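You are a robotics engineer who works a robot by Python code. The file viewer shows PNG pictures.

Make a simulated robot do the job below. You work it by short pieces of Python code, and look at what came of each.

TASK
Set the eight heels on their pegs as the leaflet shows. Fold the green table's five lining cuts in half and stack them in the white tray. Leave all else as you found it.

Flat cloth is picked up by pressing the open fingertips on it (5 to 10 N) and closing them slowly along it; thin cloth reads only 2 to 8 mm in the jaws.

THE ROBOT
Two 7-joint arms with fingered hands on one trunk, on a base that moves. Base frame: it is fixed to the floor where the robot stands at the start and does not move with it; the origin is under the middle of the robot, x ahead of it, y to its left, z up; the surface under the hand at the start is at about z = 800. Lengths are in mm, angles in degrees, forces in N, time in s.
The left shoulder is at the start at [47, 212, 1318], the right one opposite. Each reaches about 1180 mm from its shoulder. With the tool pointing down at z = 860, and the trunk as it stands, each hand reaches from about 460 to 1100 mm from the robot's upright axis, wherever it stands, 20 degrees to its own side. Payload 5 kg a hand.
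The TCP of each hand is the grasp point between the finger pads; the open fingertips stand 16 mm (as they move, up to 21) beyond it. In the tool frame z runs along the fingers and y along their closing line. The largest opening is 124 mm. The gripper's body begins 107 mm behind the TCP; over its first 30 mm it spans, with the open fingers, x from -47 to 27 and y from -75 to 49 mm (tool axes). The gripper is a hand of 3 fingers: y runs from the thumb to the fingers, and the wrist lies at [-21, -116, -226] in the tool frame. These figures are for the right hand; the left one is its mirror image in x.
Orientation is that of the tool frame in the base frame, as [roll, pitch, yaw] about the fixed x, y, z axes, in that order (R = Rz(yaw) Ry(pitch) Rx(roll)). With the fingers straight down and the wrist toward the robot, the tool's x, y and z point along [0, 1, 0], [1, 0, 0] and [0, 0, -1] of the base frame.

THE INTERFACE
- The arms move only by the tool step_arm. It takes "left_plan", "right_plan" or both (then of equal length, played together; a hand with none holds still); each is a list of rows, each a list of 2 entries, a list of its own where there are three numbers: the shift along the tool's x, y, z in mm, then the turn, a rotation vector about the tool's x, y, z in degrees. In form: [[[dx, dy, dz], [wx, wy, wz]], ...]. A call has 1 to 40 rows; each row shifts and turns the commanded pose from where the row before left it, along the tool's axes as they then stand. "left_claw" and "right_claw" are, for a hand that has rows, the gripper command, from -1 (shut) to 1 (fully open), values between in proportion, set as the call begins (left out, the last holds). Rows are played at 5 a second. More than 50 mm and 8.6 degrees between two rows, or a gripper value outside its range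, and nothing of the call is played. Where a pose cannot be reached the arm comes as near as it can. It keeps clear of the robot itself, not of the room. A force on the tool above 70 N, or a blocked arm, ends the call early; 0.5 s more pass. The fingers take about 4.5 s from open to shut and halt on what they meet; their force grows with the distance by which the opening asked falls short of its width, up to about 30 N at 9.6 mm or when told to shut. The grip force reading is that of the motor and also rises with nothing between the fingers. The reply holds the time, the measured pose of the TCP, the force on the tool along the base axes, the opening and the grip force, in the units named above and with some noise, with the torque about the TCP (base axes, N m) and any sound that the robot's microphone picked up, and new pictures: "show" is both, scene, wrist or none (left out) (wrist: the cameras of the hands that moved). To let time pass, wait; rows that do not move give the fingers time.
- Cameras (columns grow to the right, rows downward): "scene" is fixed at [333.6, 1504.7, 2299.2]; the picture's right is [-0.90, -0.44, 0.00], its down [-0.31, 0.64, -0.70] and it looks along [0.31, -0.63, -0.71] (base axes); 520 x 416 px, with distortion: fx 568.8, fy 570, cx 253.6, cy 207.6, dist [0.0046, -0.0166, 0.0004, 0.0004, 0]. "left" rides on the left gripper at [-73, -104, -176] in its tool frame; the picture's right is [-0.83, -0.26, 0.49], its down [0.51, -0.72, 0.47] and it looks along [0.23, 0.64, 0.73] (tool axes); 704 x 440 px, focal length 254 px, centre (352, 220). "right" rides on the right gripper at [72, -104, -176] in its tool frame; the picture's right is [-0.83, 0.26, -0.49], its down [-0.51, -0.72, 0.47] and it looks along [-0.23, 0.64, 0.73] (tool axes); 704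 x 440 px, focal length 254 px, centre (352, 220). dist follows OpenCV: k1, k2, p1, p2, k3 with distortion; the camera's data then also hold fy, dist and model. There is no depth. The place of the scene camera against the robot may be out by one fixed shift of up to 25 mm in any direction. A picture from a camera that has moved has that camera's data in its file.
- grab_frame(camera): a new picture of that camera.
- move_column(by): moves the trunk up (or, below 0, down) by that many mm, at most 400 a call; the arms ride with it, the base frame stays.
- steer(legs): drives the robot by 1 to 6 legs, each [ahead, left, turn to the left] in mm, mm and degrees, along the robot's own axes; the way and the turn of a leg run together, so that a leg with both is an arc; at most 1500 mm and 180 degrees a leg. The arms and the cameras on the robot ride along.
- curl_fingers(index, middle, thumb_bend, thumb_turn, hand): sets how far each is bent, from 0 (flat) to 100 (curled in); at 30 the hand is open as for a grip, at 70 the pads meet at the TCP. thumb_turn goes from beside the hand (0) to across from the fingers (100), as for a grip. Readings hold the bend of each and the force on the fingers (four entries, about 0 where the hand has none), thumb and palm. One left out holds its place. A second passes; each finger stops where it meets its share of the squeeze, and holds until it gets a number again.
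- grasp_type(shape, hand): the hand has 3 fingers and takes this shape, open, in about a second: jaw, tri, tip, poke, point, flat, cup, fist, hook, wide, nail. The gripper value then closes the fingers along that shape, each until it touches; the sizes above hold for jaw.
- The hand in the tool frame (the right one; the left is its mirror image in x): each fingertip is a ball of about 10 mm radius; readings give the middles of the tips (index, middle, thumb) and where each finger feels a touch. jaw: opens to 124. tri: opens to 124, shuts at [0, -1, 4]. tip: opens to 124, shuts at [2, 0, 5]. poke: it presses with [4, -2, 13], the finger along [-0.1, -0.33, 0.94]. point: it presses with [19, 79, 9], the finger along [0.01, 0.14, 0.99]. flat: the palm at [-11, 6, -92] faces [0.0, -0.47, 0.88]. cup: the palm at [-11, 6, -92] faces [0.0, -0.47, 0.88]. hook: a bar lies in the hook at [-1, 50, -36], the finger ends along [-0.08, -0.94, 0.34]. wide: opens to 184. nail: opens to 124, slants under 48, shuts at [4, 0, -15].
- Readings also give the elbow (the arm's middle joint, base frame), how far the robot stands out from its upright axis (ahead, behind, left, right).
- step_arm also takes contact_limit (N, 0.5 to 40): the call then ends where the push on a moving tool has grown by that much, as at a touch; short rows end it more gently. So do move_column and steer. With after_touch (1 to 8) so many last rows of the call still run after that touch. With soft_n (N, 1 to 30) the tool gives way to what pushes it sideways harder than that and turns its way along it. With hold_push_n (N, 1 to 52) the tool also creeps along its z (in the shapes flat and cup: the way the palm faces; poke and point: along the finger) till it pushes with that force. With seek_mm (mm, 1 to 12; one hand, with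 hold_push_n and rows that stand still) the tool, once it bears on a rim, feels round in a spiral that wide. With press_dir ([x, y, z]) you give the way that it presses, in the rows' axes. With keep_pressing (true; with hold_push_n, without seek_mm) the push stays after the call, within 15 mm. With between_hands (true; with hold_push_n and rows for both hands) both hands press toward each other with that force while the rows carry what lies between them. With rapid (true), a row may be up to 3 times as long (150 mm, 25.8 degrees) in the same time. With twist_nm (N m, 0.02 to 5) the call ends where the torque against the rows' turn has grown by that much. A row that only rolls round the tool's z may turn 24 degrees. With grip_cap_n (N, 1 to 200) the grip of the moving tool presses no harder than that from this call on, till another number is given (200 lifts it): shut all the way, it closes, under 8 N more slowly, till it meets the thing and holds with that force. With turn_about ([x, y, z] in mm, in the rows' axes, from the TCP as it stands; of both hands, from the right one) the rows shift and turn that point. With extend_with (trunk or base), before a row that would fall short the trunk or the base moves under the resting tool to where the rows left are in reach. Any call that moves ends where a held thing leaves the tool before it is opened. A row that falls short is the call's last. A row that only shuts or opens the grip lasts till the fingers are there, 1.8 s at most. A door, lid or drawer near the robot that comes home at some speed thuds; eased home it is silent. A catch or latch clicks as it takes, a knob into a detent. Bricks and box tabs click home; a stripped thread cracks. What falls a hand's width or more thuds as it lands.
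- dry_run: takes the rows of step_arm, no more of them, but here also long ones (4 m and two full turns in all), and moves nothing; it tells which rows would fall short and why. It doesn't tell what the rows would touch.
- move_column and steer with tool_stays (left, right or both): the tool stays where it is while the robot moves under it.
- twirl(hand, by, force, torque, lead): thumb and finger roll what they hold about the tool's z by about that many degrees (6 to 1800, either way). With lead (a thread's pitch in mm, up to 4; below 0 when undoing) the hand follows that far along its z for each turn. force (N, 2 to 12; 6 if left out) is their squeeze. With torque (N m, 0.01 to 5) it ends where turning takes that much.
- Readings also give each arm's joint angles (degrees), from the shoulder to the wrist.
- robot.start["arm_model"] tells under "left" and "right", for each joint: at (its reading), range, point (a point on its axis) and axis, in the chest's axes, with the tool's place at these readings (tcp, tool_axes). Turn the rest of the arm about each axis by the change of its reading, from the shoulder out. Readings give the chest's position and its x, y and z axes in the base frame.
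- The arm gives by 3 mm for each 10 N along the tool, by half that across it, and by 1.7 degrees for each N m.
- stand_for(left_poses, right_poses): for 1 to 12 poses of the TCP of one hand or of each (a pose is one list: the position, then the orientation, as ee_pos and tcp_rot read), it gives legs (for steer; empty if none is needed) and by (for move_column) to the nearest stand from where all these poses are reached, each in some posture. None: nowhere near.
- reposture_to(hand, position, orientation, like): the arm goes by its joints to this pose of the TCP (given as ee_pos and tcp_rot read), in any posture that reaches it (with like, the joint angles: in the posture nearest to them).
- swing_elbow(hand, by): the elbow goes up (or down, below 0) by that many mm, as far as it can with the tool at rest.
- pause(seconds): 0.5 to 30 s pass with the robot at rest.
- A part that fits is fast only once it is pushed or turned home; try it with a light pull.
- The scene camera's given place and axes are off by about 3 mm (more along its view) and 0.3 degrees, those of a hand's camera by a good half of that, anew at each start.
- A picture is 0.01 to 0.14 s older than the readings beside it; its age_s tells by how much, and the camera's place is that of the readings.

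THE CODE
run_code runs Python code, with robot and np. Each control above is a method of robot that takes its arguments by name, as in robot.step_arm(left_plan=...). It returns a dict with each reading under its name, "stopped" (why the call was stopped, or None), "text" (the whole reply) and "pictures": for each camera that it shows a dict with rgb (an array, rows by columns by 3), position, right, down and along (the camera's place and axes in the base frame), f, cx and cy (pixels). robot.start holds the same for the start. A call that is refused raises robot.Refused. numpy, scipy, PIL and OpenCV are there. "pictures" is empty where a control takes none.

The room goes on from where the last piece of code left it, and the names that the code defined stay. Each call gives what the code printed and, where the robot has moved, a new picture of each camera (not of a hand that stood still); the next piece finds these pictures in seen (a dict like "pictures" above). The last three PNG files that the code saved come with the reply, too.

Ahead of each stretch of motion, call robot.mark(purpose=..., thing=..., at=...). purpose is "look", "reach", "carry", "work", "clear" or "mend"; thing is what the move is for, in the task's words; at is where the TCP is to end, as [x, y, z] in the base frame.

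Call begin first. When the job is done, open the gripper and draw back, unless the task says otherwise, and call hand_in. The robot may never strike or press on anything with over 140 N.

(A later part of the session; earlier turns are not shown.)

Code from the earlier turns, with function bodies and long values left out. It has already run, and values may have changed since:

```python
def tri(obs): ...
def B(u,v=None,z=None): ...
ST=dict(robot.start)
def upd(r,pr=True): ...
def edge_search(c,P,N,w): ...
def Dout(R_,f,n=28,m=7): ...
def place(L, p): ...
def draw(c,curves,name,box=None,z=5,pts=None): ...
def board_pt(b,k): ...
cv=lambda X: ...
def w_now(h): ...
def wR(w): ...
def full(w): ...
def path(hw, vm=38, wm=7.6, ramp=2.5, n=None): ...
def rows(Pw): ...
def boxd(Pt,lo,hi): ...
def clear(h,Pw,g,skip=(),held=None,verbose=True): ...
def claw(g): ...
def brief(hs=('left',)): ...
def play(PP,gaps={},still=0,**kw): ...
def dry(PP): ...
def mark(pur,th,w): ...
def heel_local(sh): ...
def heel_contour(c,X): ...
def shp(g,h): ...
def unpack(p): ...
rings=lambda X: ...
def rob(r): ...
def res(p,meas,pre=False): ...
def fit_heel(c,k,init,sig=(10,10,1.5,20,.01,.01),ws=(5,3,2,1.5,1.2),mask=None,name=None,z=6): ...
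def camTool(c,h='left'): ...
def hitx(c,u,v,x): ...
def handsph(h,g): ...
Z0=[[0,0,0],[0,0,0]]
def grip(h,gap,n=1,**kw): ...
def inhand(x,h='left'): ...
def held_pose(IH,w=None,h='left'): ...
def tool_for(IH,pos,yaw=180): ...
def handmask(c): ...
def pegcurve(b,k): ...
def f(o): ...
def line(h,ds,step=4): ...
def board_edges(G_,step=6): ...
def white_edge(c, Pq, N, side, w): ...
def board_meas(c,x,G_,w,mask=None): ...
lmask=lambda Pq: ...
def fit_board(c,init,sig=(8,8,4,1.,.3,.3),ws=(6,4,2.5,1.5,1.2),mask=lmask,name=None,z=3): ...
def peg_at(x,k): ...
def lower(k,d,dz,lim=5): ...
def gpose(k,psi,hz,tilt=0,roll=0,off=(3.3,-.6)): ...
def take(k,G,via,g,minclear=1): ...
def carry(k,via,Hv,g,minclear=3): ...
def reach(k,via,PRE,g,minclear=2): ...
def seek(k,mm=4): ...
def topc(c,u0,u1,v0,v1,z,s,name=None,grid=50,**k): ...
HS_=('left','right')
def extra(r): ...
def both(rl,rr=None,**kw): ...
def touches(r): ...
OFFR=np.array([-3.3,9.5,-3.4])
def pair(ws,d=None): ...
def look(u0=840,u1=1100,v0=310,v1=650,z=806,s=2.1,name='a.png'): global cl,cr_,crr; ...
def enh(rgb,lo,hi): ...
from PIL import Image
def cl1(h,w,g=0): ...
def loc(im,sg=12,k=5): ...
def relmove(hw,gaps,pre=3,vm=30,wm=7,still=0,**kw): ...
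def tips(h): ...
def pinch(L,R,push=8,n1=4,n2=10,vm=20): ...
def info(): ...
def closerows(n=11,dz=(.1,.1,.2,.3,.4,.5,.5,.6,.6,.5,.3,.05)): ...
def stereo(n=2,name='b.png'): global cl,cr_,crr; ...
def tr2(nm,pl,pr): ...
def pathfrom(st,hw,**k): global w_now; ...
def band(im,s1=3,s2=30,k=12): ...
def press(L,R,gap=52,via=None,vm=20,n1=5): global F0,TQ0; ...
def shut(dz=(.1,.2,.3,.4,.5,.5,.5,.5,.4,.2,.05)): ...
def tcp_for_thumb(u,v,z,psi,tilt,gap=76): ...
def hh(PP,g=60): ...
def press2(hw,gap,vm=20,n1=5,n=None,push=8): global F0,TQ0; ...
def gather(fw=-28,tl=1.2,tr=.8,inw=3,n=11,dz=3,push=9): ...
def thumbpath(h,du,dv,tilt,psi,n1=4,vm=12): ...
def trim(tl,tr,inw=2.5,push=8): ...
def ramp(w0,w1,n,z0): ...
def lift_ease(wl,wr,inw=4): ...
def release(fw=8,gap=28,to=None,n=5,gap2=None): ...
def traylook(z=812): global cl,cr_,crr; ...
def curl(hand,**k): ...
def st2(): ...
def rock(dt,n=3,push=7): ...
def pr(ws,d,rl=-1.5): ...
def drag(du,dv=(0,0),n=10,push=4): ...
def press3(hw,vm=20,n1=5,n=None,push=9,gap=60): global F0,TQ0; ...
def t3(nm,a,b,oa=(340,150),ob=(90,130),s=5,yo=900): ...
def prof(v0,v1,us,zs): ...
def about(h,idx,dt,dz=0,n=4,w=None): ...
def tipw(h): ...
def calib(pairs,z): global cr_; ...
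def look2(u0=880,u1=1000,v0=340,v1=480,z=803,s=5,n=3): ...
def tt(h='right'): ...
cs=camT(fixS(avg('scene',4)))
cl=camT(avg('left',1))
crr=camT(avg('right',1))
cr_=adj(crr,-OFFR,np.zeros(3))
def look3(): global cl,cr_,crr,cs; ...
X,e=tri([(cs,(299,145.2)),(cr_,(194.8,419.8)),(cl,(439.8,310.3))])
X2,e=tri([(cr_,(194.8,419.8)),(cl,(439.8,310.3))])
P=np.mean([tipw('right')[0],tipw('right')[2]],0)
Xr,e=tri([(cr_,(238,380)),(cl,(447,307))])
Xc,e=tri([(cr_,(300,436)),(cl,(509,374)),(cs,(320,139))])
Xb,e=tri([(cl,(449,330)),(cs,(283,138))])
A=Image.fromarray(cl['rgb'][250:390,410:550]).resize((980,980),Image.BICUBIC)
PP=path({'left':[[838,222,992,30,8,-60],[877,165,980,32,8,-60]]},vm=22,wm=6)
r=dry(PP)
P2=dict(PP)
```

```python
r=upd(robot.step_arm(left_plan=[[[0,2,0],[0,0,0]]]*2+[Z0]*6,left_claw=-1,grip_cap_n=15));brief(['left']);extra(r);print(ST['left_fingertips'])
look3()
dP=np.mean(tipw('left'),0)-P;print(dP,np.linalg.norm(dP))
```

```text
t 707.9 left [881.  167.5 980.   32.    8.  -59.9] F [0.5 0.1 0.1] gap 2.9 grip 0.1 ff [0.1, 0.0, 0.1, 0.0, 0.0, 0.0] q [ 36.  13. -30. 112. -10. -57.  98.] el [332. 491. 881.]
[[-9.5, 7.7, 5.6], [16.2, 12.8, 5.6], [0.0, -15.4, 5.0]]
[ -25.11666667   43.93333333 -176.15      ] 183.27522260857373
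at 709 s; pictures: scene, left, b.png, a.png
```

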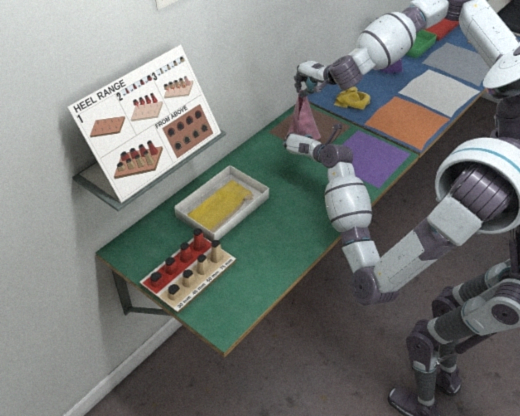

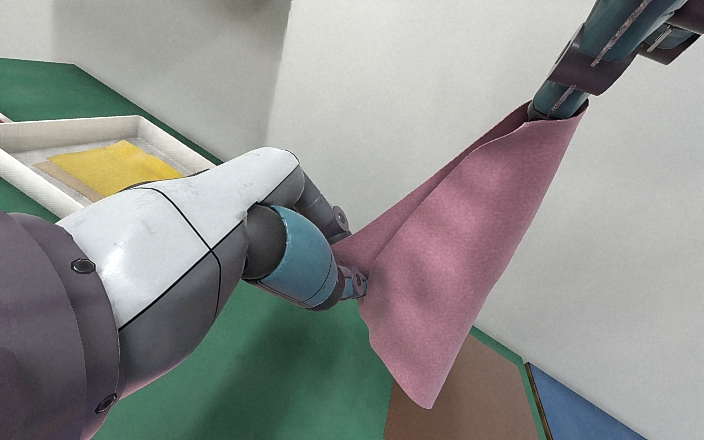

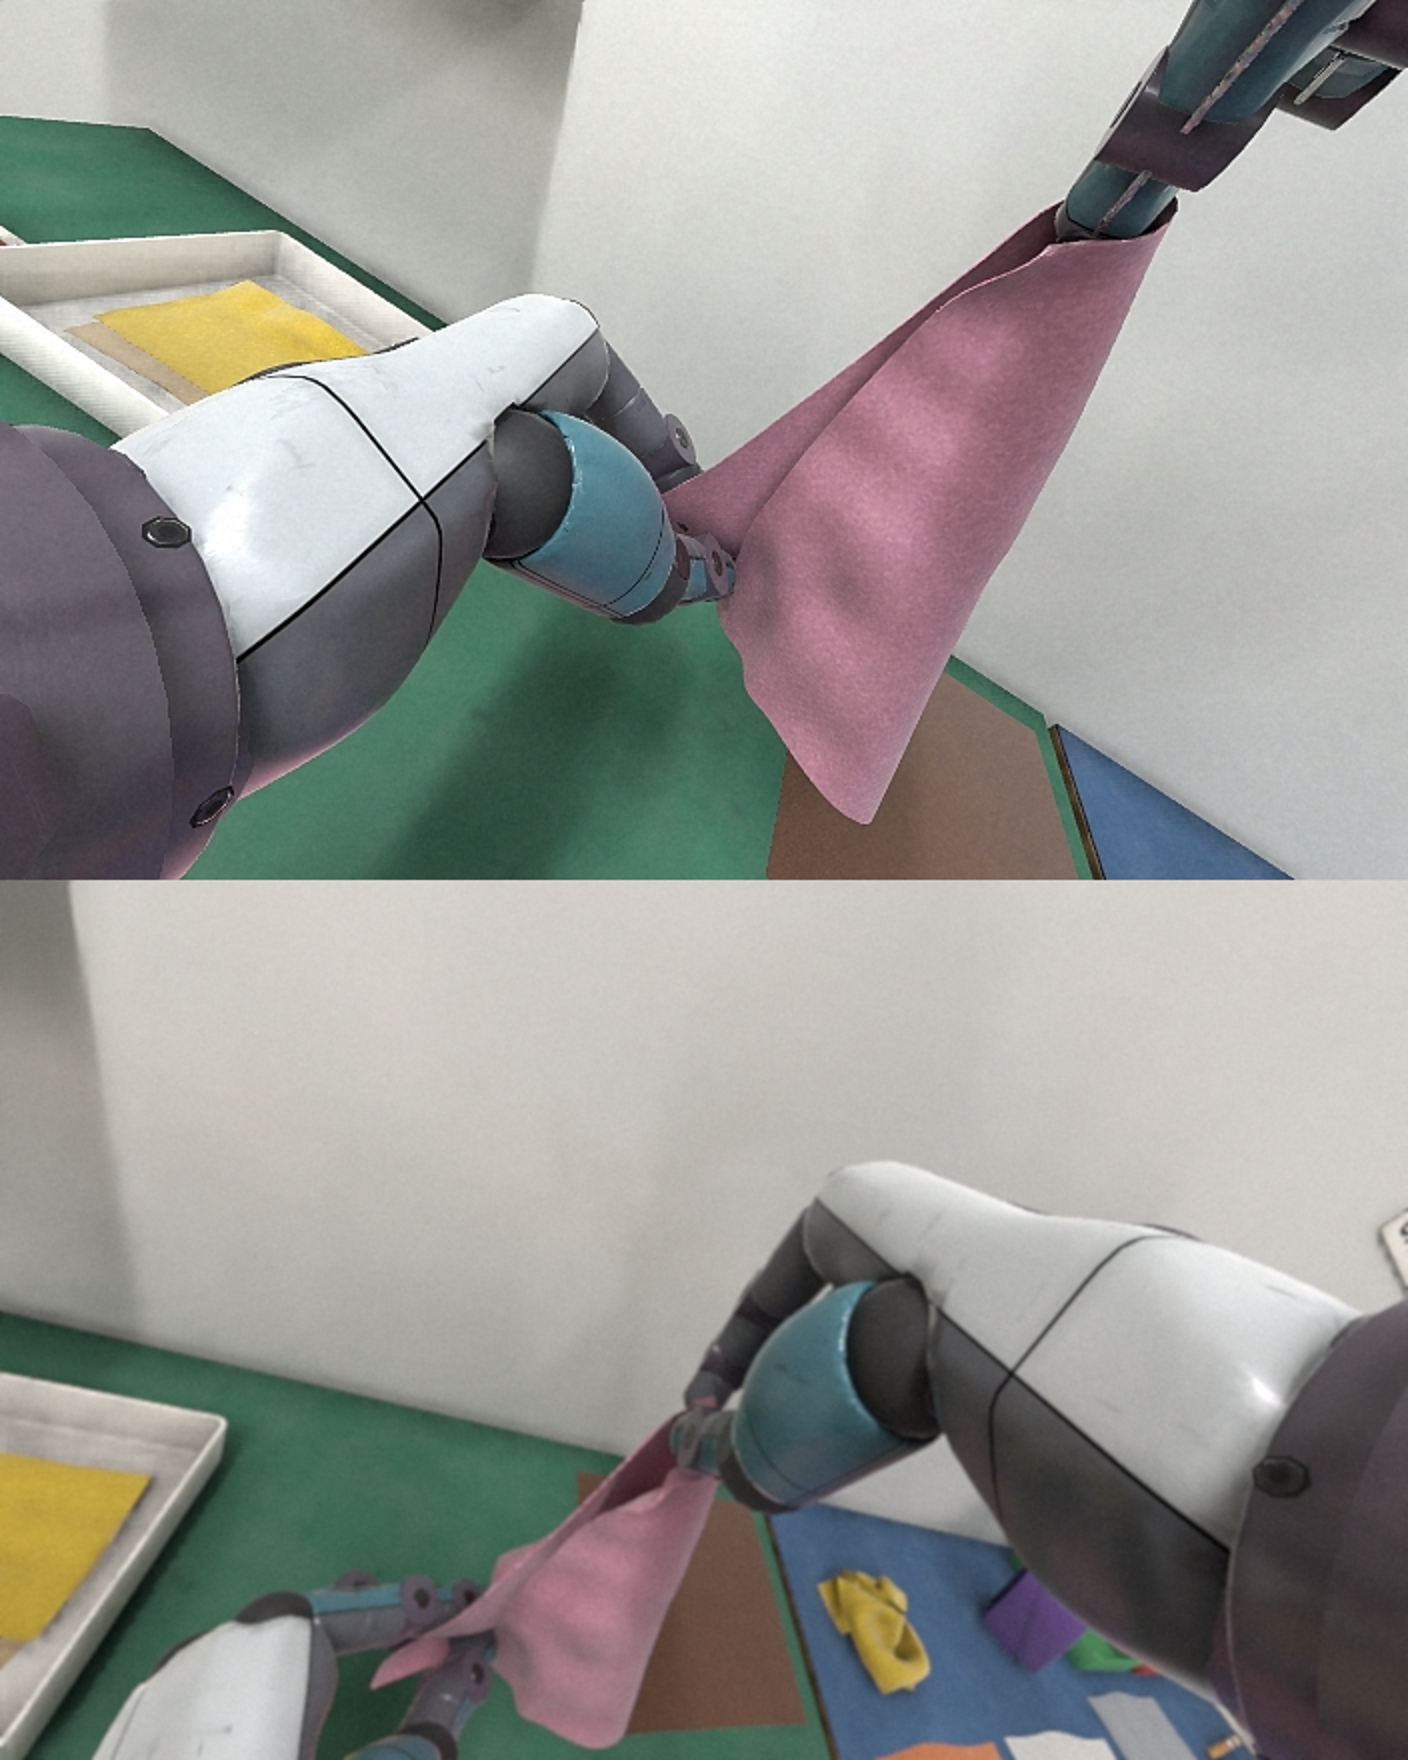

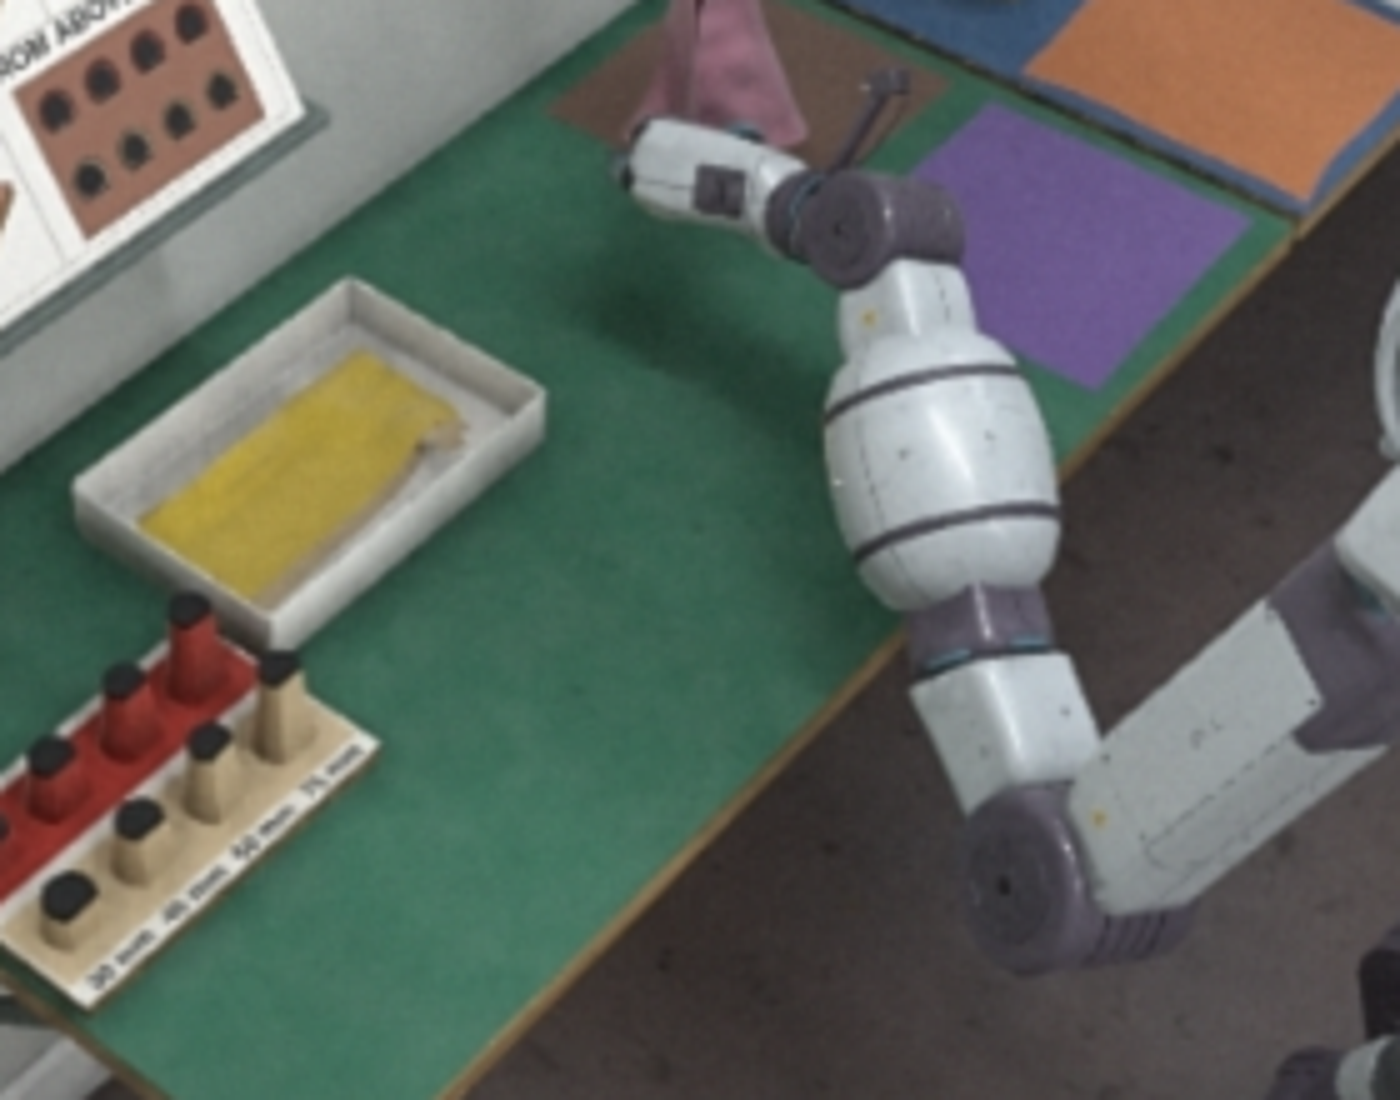

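```python
tR=np.array([3.2,3.2,2.9]);tL=np.array([0,-2,5.3])
def wtip(h,p,a):
    w=np.r_[0,0,0,a];t=tR if h=='right' else tL
    return np.r_[np.array(p)-wR(w)@t+(OFFR if h=='right' else 0),a]
P=np.mean([tipw('right')[0],tipw('right')[2]],0)
WL=[];WR=[]
for s in np.linspace(0,1,6)[1:]:
    pr_=P+(np.array([960,88,1100])-P)*np.array([s,s,s**1.5])
    el=np.radians(-74*(1-s));az=np.radians(120-30*min(1,s*1.5));L=182-5*min(1,s*3)
    pl_=pr_+L*np.array([np.cos(el)*np.cos(az),np.cos(el)*np.sin(az),np.sin(el)])
    WR.append(wtip('right',pr_,[-18+75*s,20-17*s,0]));WL.append(wtip('left',pl_,[32-32*s,8+2*s,-60+48*s]))
PP=path({'left':WL,'right':WR},vm=18,wm=5)
r=dry(PP);b=clear('left',PP['left'],0);b=clear('right',PP['right'],0);print(hh(PP,0))
if 'every row' in r['text']:
    robot.mark(purpose='mend',thing='pink lining cut',at=B(WL[-1][:3]).tolist())
    play(PP,still=2);look3()
```

```text
every row is in reach
left fingertips at the last pose, as now bent (base frame): [[1001.0, 7.0, 1103.0], [1005.0, 32.0, 1099.0], [989.0, 21.0, 1100.0]]
right fingertips at the last pose, as now bent (base frame): [[959.0, -136.0, 1096.0], [953.0, -162.0, 1170.0], [945.0, -151.0, 1097.0]]
left 18 rows; ik err 0.0; q [ 73.  28. -41.  99.  32. -80.  49.] 
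right 18 rows; ik err 0.0; q [ 118.   38. -105.   81.  114.  -44.  -23.] 
(np.float64(102.2), 6, (np.int64(36), np.int64(36)), 40)
t 713.9 left [ 961.   266.3 1105.7    0.1    9.7  -12.2] F [-0.1 -0.4  0.1] gap 0.0 grip 15.0 ff [0.0, 0.1, 0.0, 0.1, 0.0, 0.0] q [ 73.  28. -41.  99.  32. -80.  49.] el [ 529.  605. 1092.]
t 713.9 right [ 956.8   92.7 1099.5   56.9    3.3    0.2] F [-0.6  0.3  0.1] gap 10.4 grip 14.9 ff [0.0, 0.1, 0.0, 0.1, 0.1, 0.1] q [ 119.   38. -108.   81.  116.  -42.  -24.] el [ 553. -287. 1385.]
["left joints allow a turn about the tool's z of: [210.0, -120.0]", "right joints allow a turn about the tool's z of: [210.0, -110.0]"]
at 714 s; pictures: scene, right, left, b.png, a.png
```

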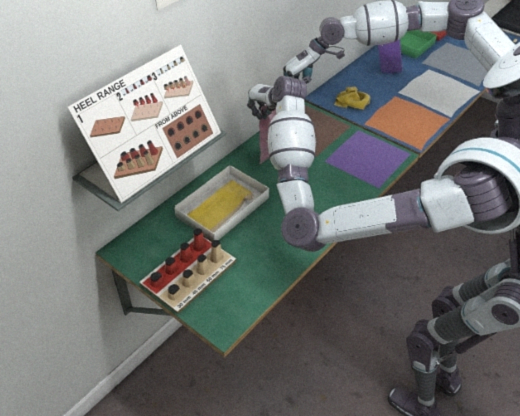

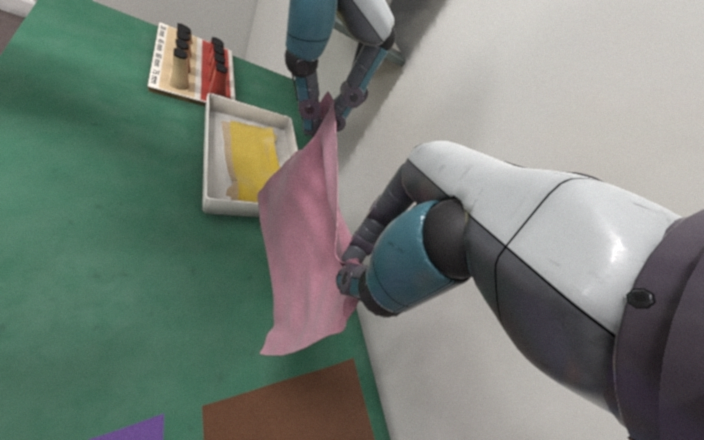

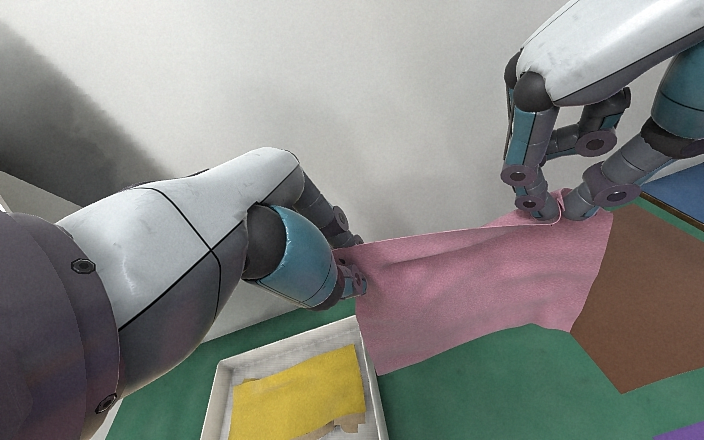

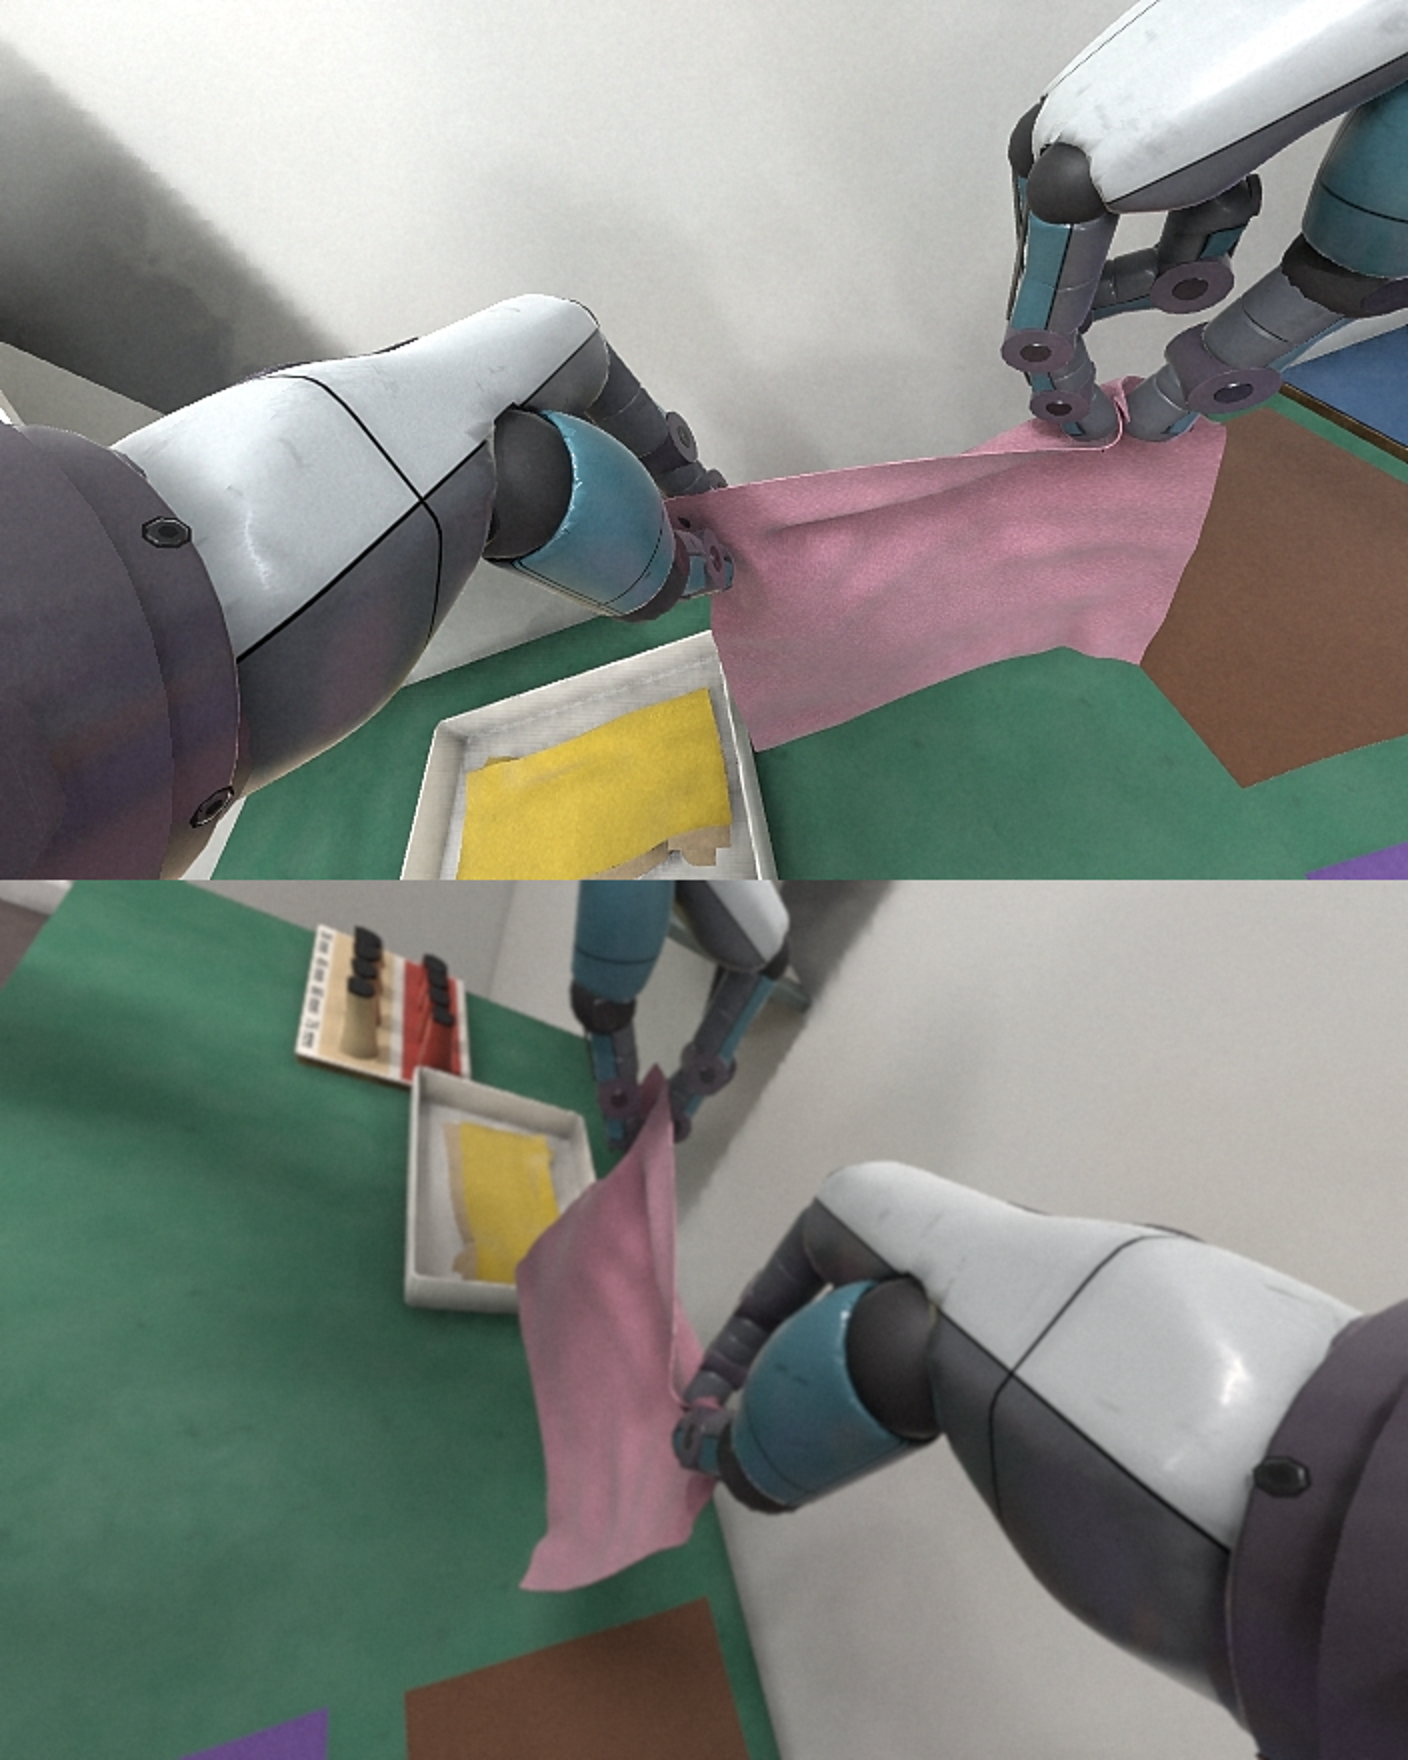

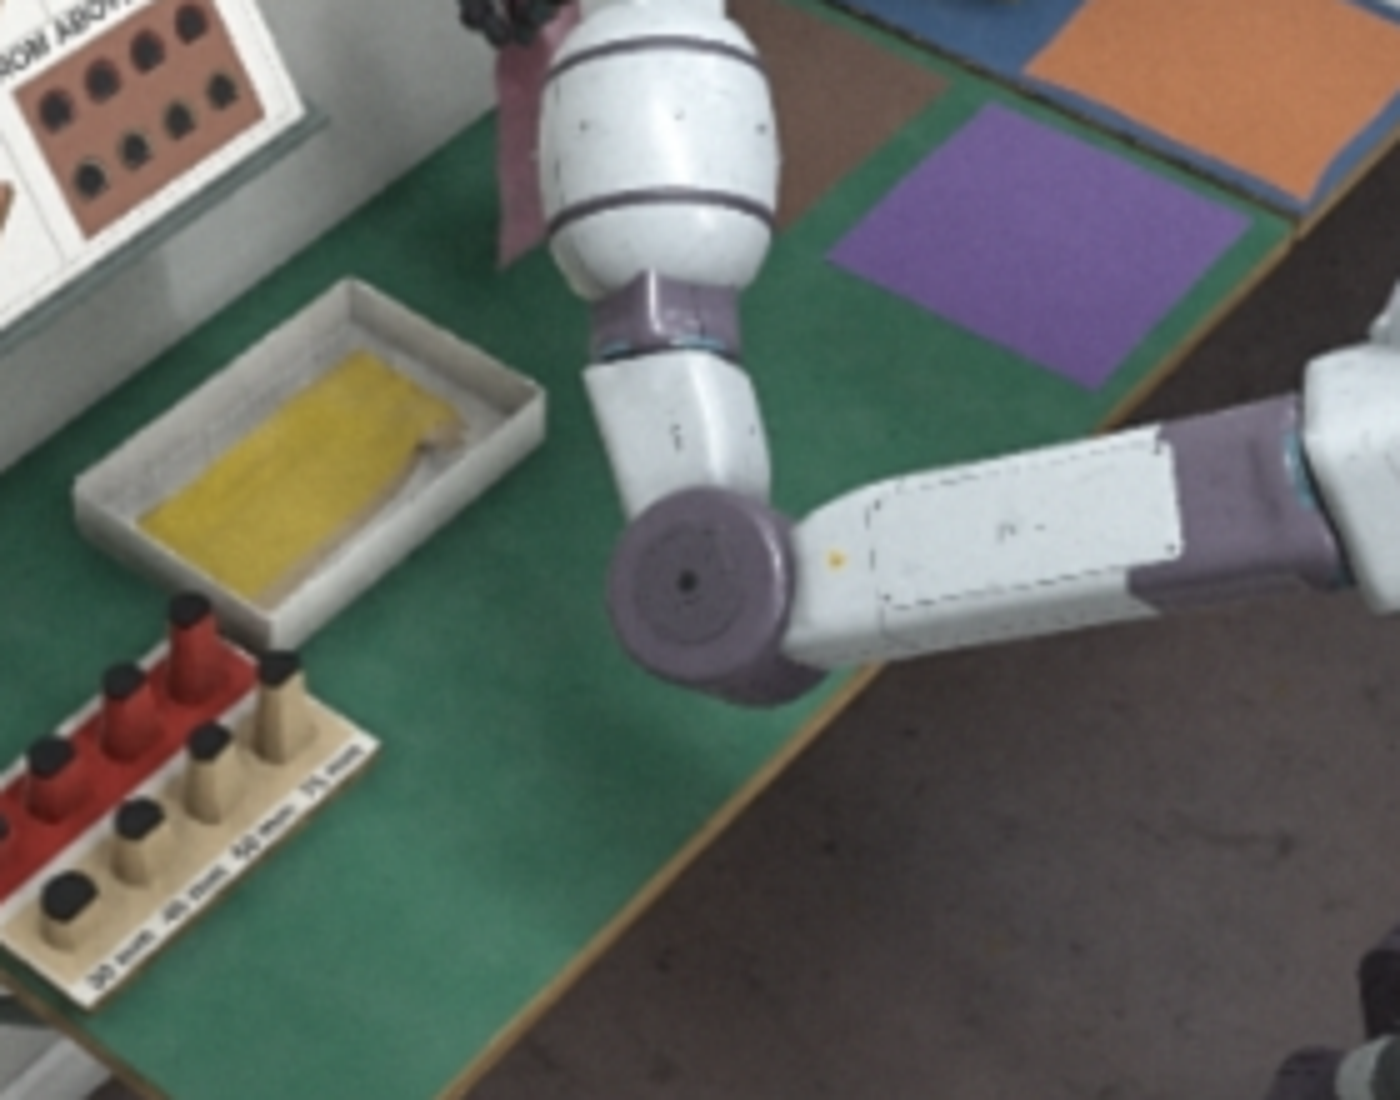

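```python
BL=tr2('BL',(757,750),(518,1266));BR=tr2('BR',(1141,662),(520,1588))
print(tri([(cl,(378.3,374.8)),(cs,(260,163.3))]))
print(tipw('left'),tipw('right'))
tr2('hem at right',(1105,449),(680,1400))
A=Image.fromarray(cl['rgb'][160:260,480:640]).resize((1280,800),Image.BICUBIC)
Bq=Image.fromarray(crr['rgb'][70:170,250:410]).resize((1280,800),Image.BICUBIC)
Image.fromarray(np.vstack([np.array(A),np.array(Bq)])).save('a.png')
Image.fromarray(np.hstack([topc(cl,870,1075,320,640,808,2.6),topc(cr_,870,1075,320,640,808,2.6)])).save('b.png')
```

```text
BL [948.3 305.2 908.2] [1.93, 1.35]
BR [936.1  57.4 875.7] [0.64, 0.52]
(array([945.15712625, 304.99669643, 904.83166659]), [1.98, 0.6])
[[968.5, 255.8, 1102.7], [965.7, 279.6, 1099.2], [953.9, 264.9, 1100.3]] [[965.2, 96.1, 1099.3], [966.4, 70.7, 1173.6], [956.5, 79.2, 1101.0]]
hem at right [ 956.6  101.3 1085.8] [4.56, 3.89]
at 714 s; pictures: a.png, b.png
```

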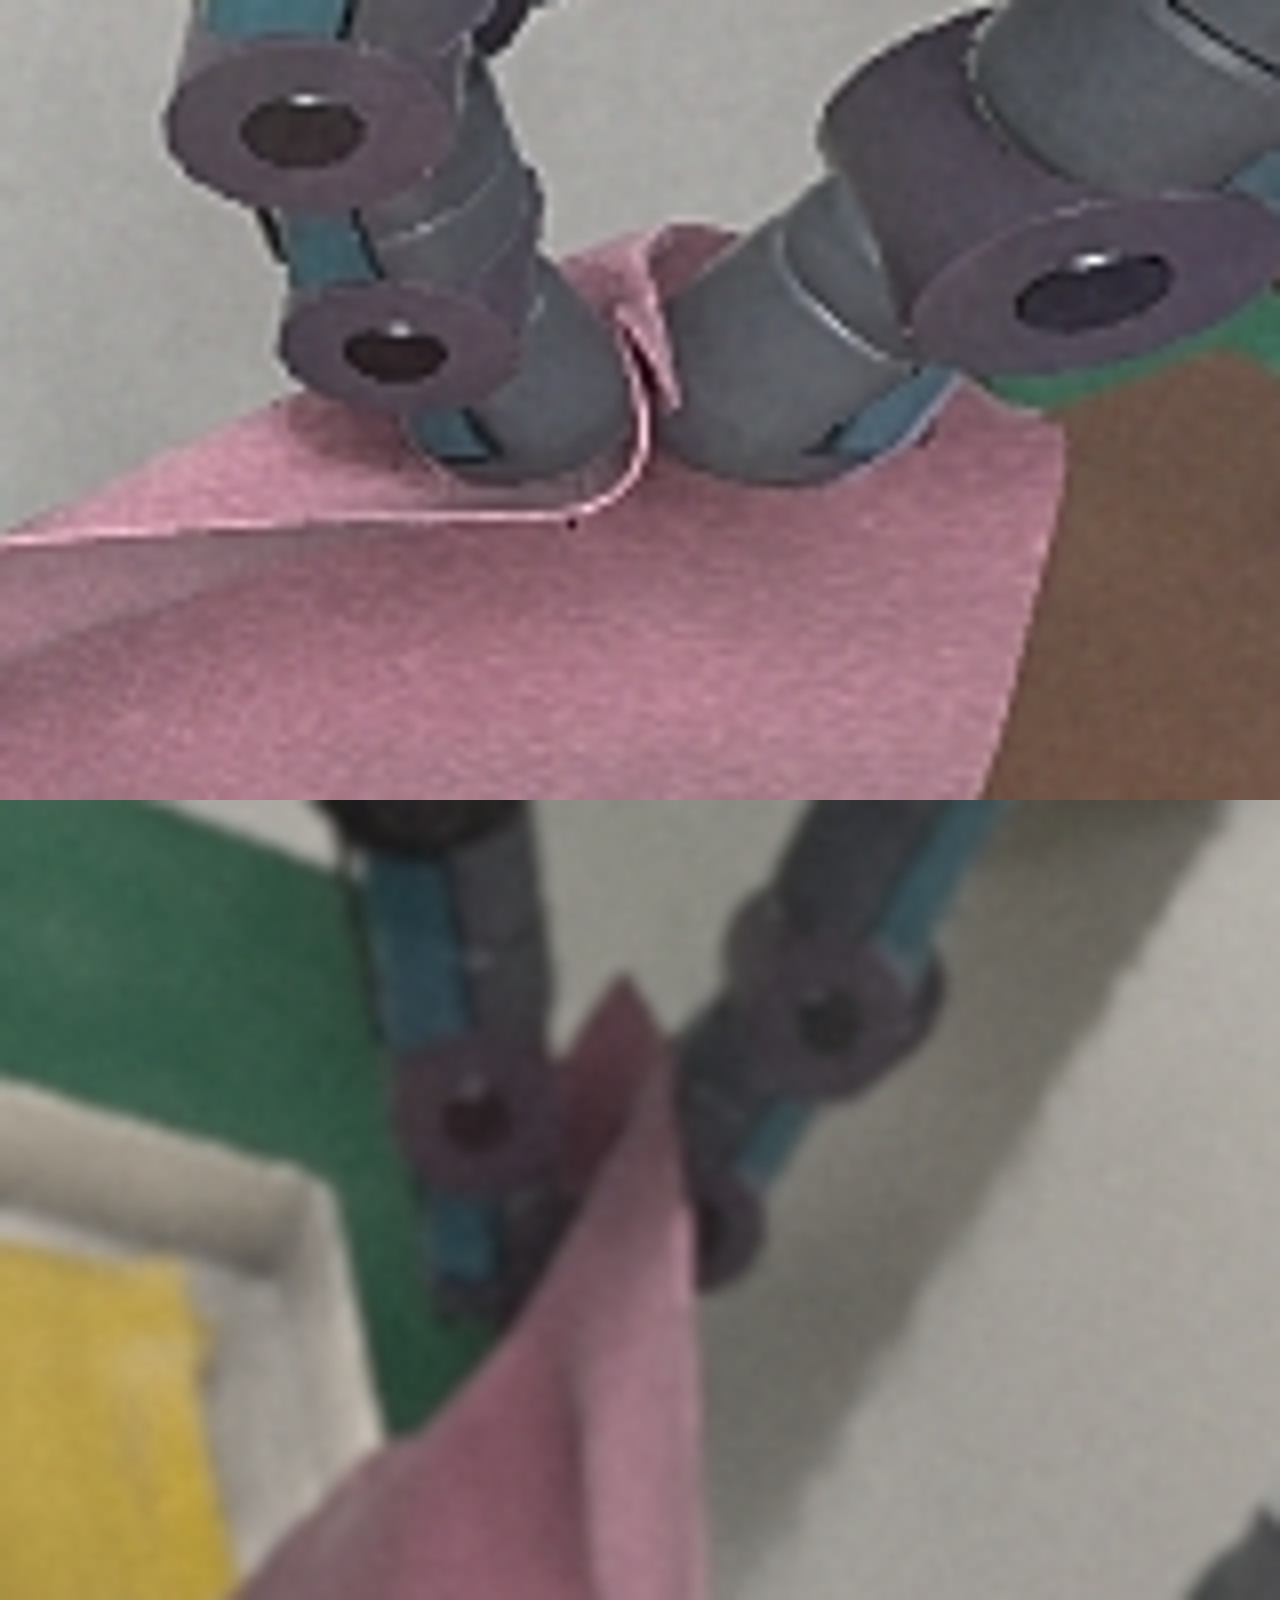

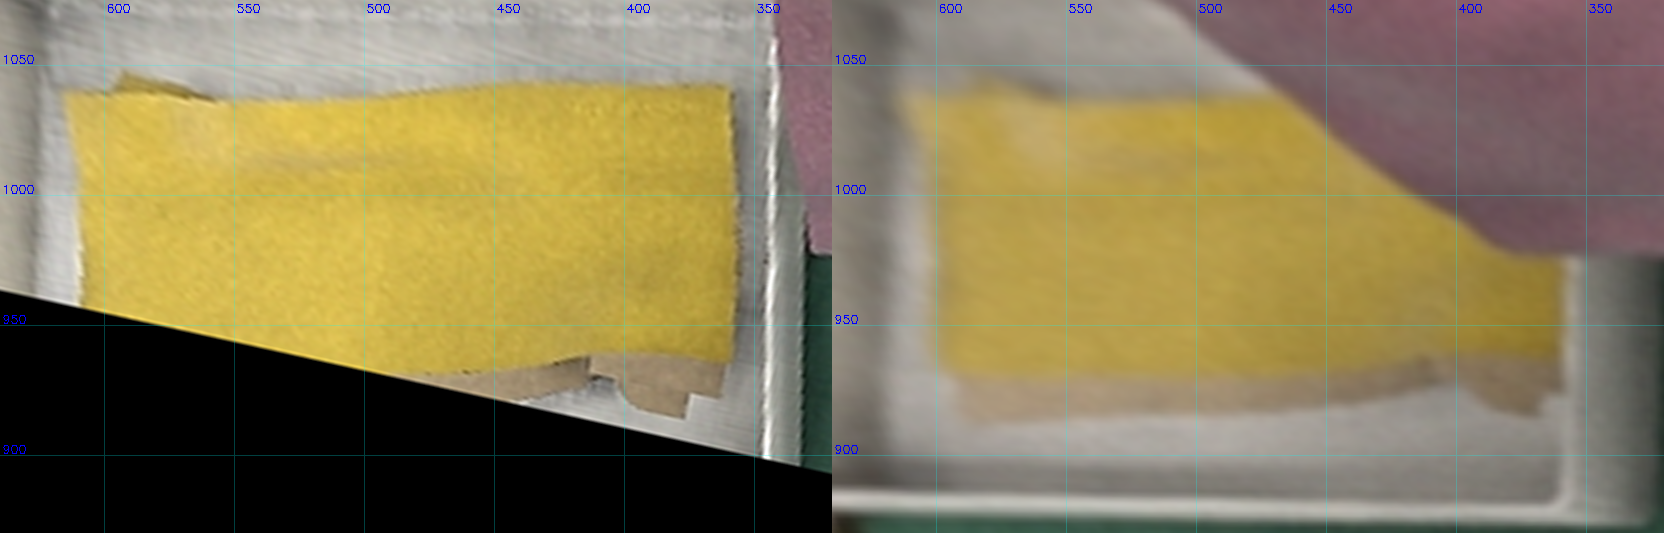

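```python
def WW(L): # rows: (left pinch, left angles, right pinch, right angles)
    return {'left':[wtip('left',a,b) for a,b,c,d in L],'right':[wtip('right',c,d) for a,b,c,d in L]}
def chk(PP,gl=0,gr=0):
    r=dry(PP);m=1e9
    for h,g in(('left',gl),('right',gr)):
        if h in PP:
            b=clear(h,PP[h],g);m=min(m,min(v[0] for k,v in b.items() if k[1] not in('table',)))
    P2=dict(PP)
    n=len(list(PP.values())[0])
    for h in HS_:
        if h not in P2: P2[h]=np.array([w_now(h)]*n)
    d=hh(P2,max(gl,gr));print('hh',d[:2],'min',round(m,1))
    return 'every row' in r['text'],m,d[0]
L=[([925,400,1083],[0,18,-10],[925,223,1105],[52,6,0]),
   ([905,545,1072],[0,26,-8],[908,368,1099],[50,8,0]),
   ([908,588,1048],[0,28,-6],[914,411,1076],[48,10,0])]
PP=path(WW(L),vm=22,wm=5)
ok,m,d=chk(PP)
if ok and m>10 and d>15:
    robot.mark(purpose='carry',thing='pink lining cut',at=B(PP['left'][-1][:3]).tolist())
    play(PP,still=3);look3()
```

```text
every row is in reach
left fingertips at the last pose, as now bent (base frame): [[1030.0, 333.0, 1052.0], [1034.0, 358.0, 1051.0], [1020.0, 347.0, 1046.0]]
right fingertips at the last pose, as now bent (base frame): [[997.0, 187.0, 1072.0], [980.0, 158.0, 1143.0], [981.0, 174.0, 1071.0]]
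left 18 rows; ik err 0.0; q [ 46.  61. -26. 108.  32. -45.  45.] hand-shelf 6@9;
right 18 rows; ik err 0.0; q [ 126.    9. -121.   83.   80.  -23.   41.] hand-shelf 26@18;
hh (np.float64(121.9), 0) min 5.8
at 714 s; pictures: scene
```

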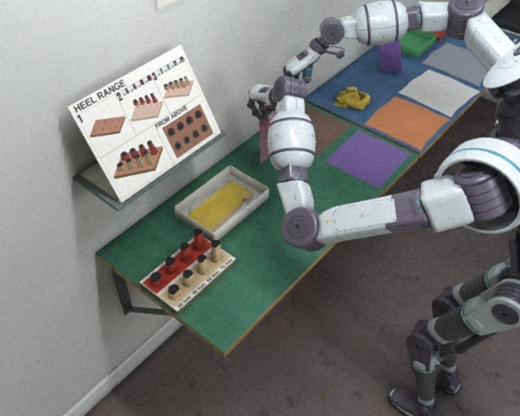

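```python
L=[([900,390,1083],[0,22,-10],[902,213,1105],[52,6,0]),
   ([892,535,1072],[0,28,-8],[896,358,1099],[50,8,0]),
   ([905,588,1046],[0,28,-6],[912,411,1074],[48,10,0])]
PP=path(WW(L),vm=22,wm=5)
ok,m,d=chk(PP)
if ok and m>12 and d>15:
    robot.mark(purpose='carry',thing='pink lining cut',at=B(PP['left'][-1][:3]).tolist())
    play(PP,still=3);look3()
```

```text
every row is in reach
left fingertips at the last pose, as now bent (base frame): [[1028.0, 334.0, 1050.0], [1031.0, 359.0, 1049.0], [1017.0, 347.0, 1044.0]]
right fingertips at the last pose, as now bent (base frame): [[995.0, 187.0, 1070.0], [978.0, 158.0, 1141.0], [979.0, 174.0, 1069.0]]
left 19 rows; ik err 0.0; q [ 47.  62. -28. 109.  31. -44.  47.] hand-shelf 31@10;
right 19 rows; ik err 0.0; q [ 125.    9. -119.   84.   79.  -24.   42.] hand-shelf 27@19;
hh (np.float64(121.9), 0) min 27.3
t 719.0 left [ 904.1  589.2 1051.7   -0.2   28.2   -5.9] F [-0.2 -0.5  0.1] gap 0.0 grip 14.8 ff [0.0, 0.1, 0.0, 0.0, 0.0, 0.0] q [ 47.  63. -29. 109.  31. -44.  48.] el [ 302.  819. 1128.]
t 719.0 right [ 909.1  415.7 1071.8   48.     9.9   -0.1] F [-0.7 -0.1  0.1] gap 10.4 grip 14.9 ff [0.0, 0.0, 0.0, 0.0, 0.0, 0.0] q [ 122.   11. -115.   84.   77.  -28.   40.] el [ 624.  -82. 1415.]
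["left joints allow a turn about the tool's z of: [30.0, -130.0]", "right joints allow a turn about the tool's z of: [160.0, 0.0]"]
at 719 s; pictures: scene, right, left, b.png, a.png
```

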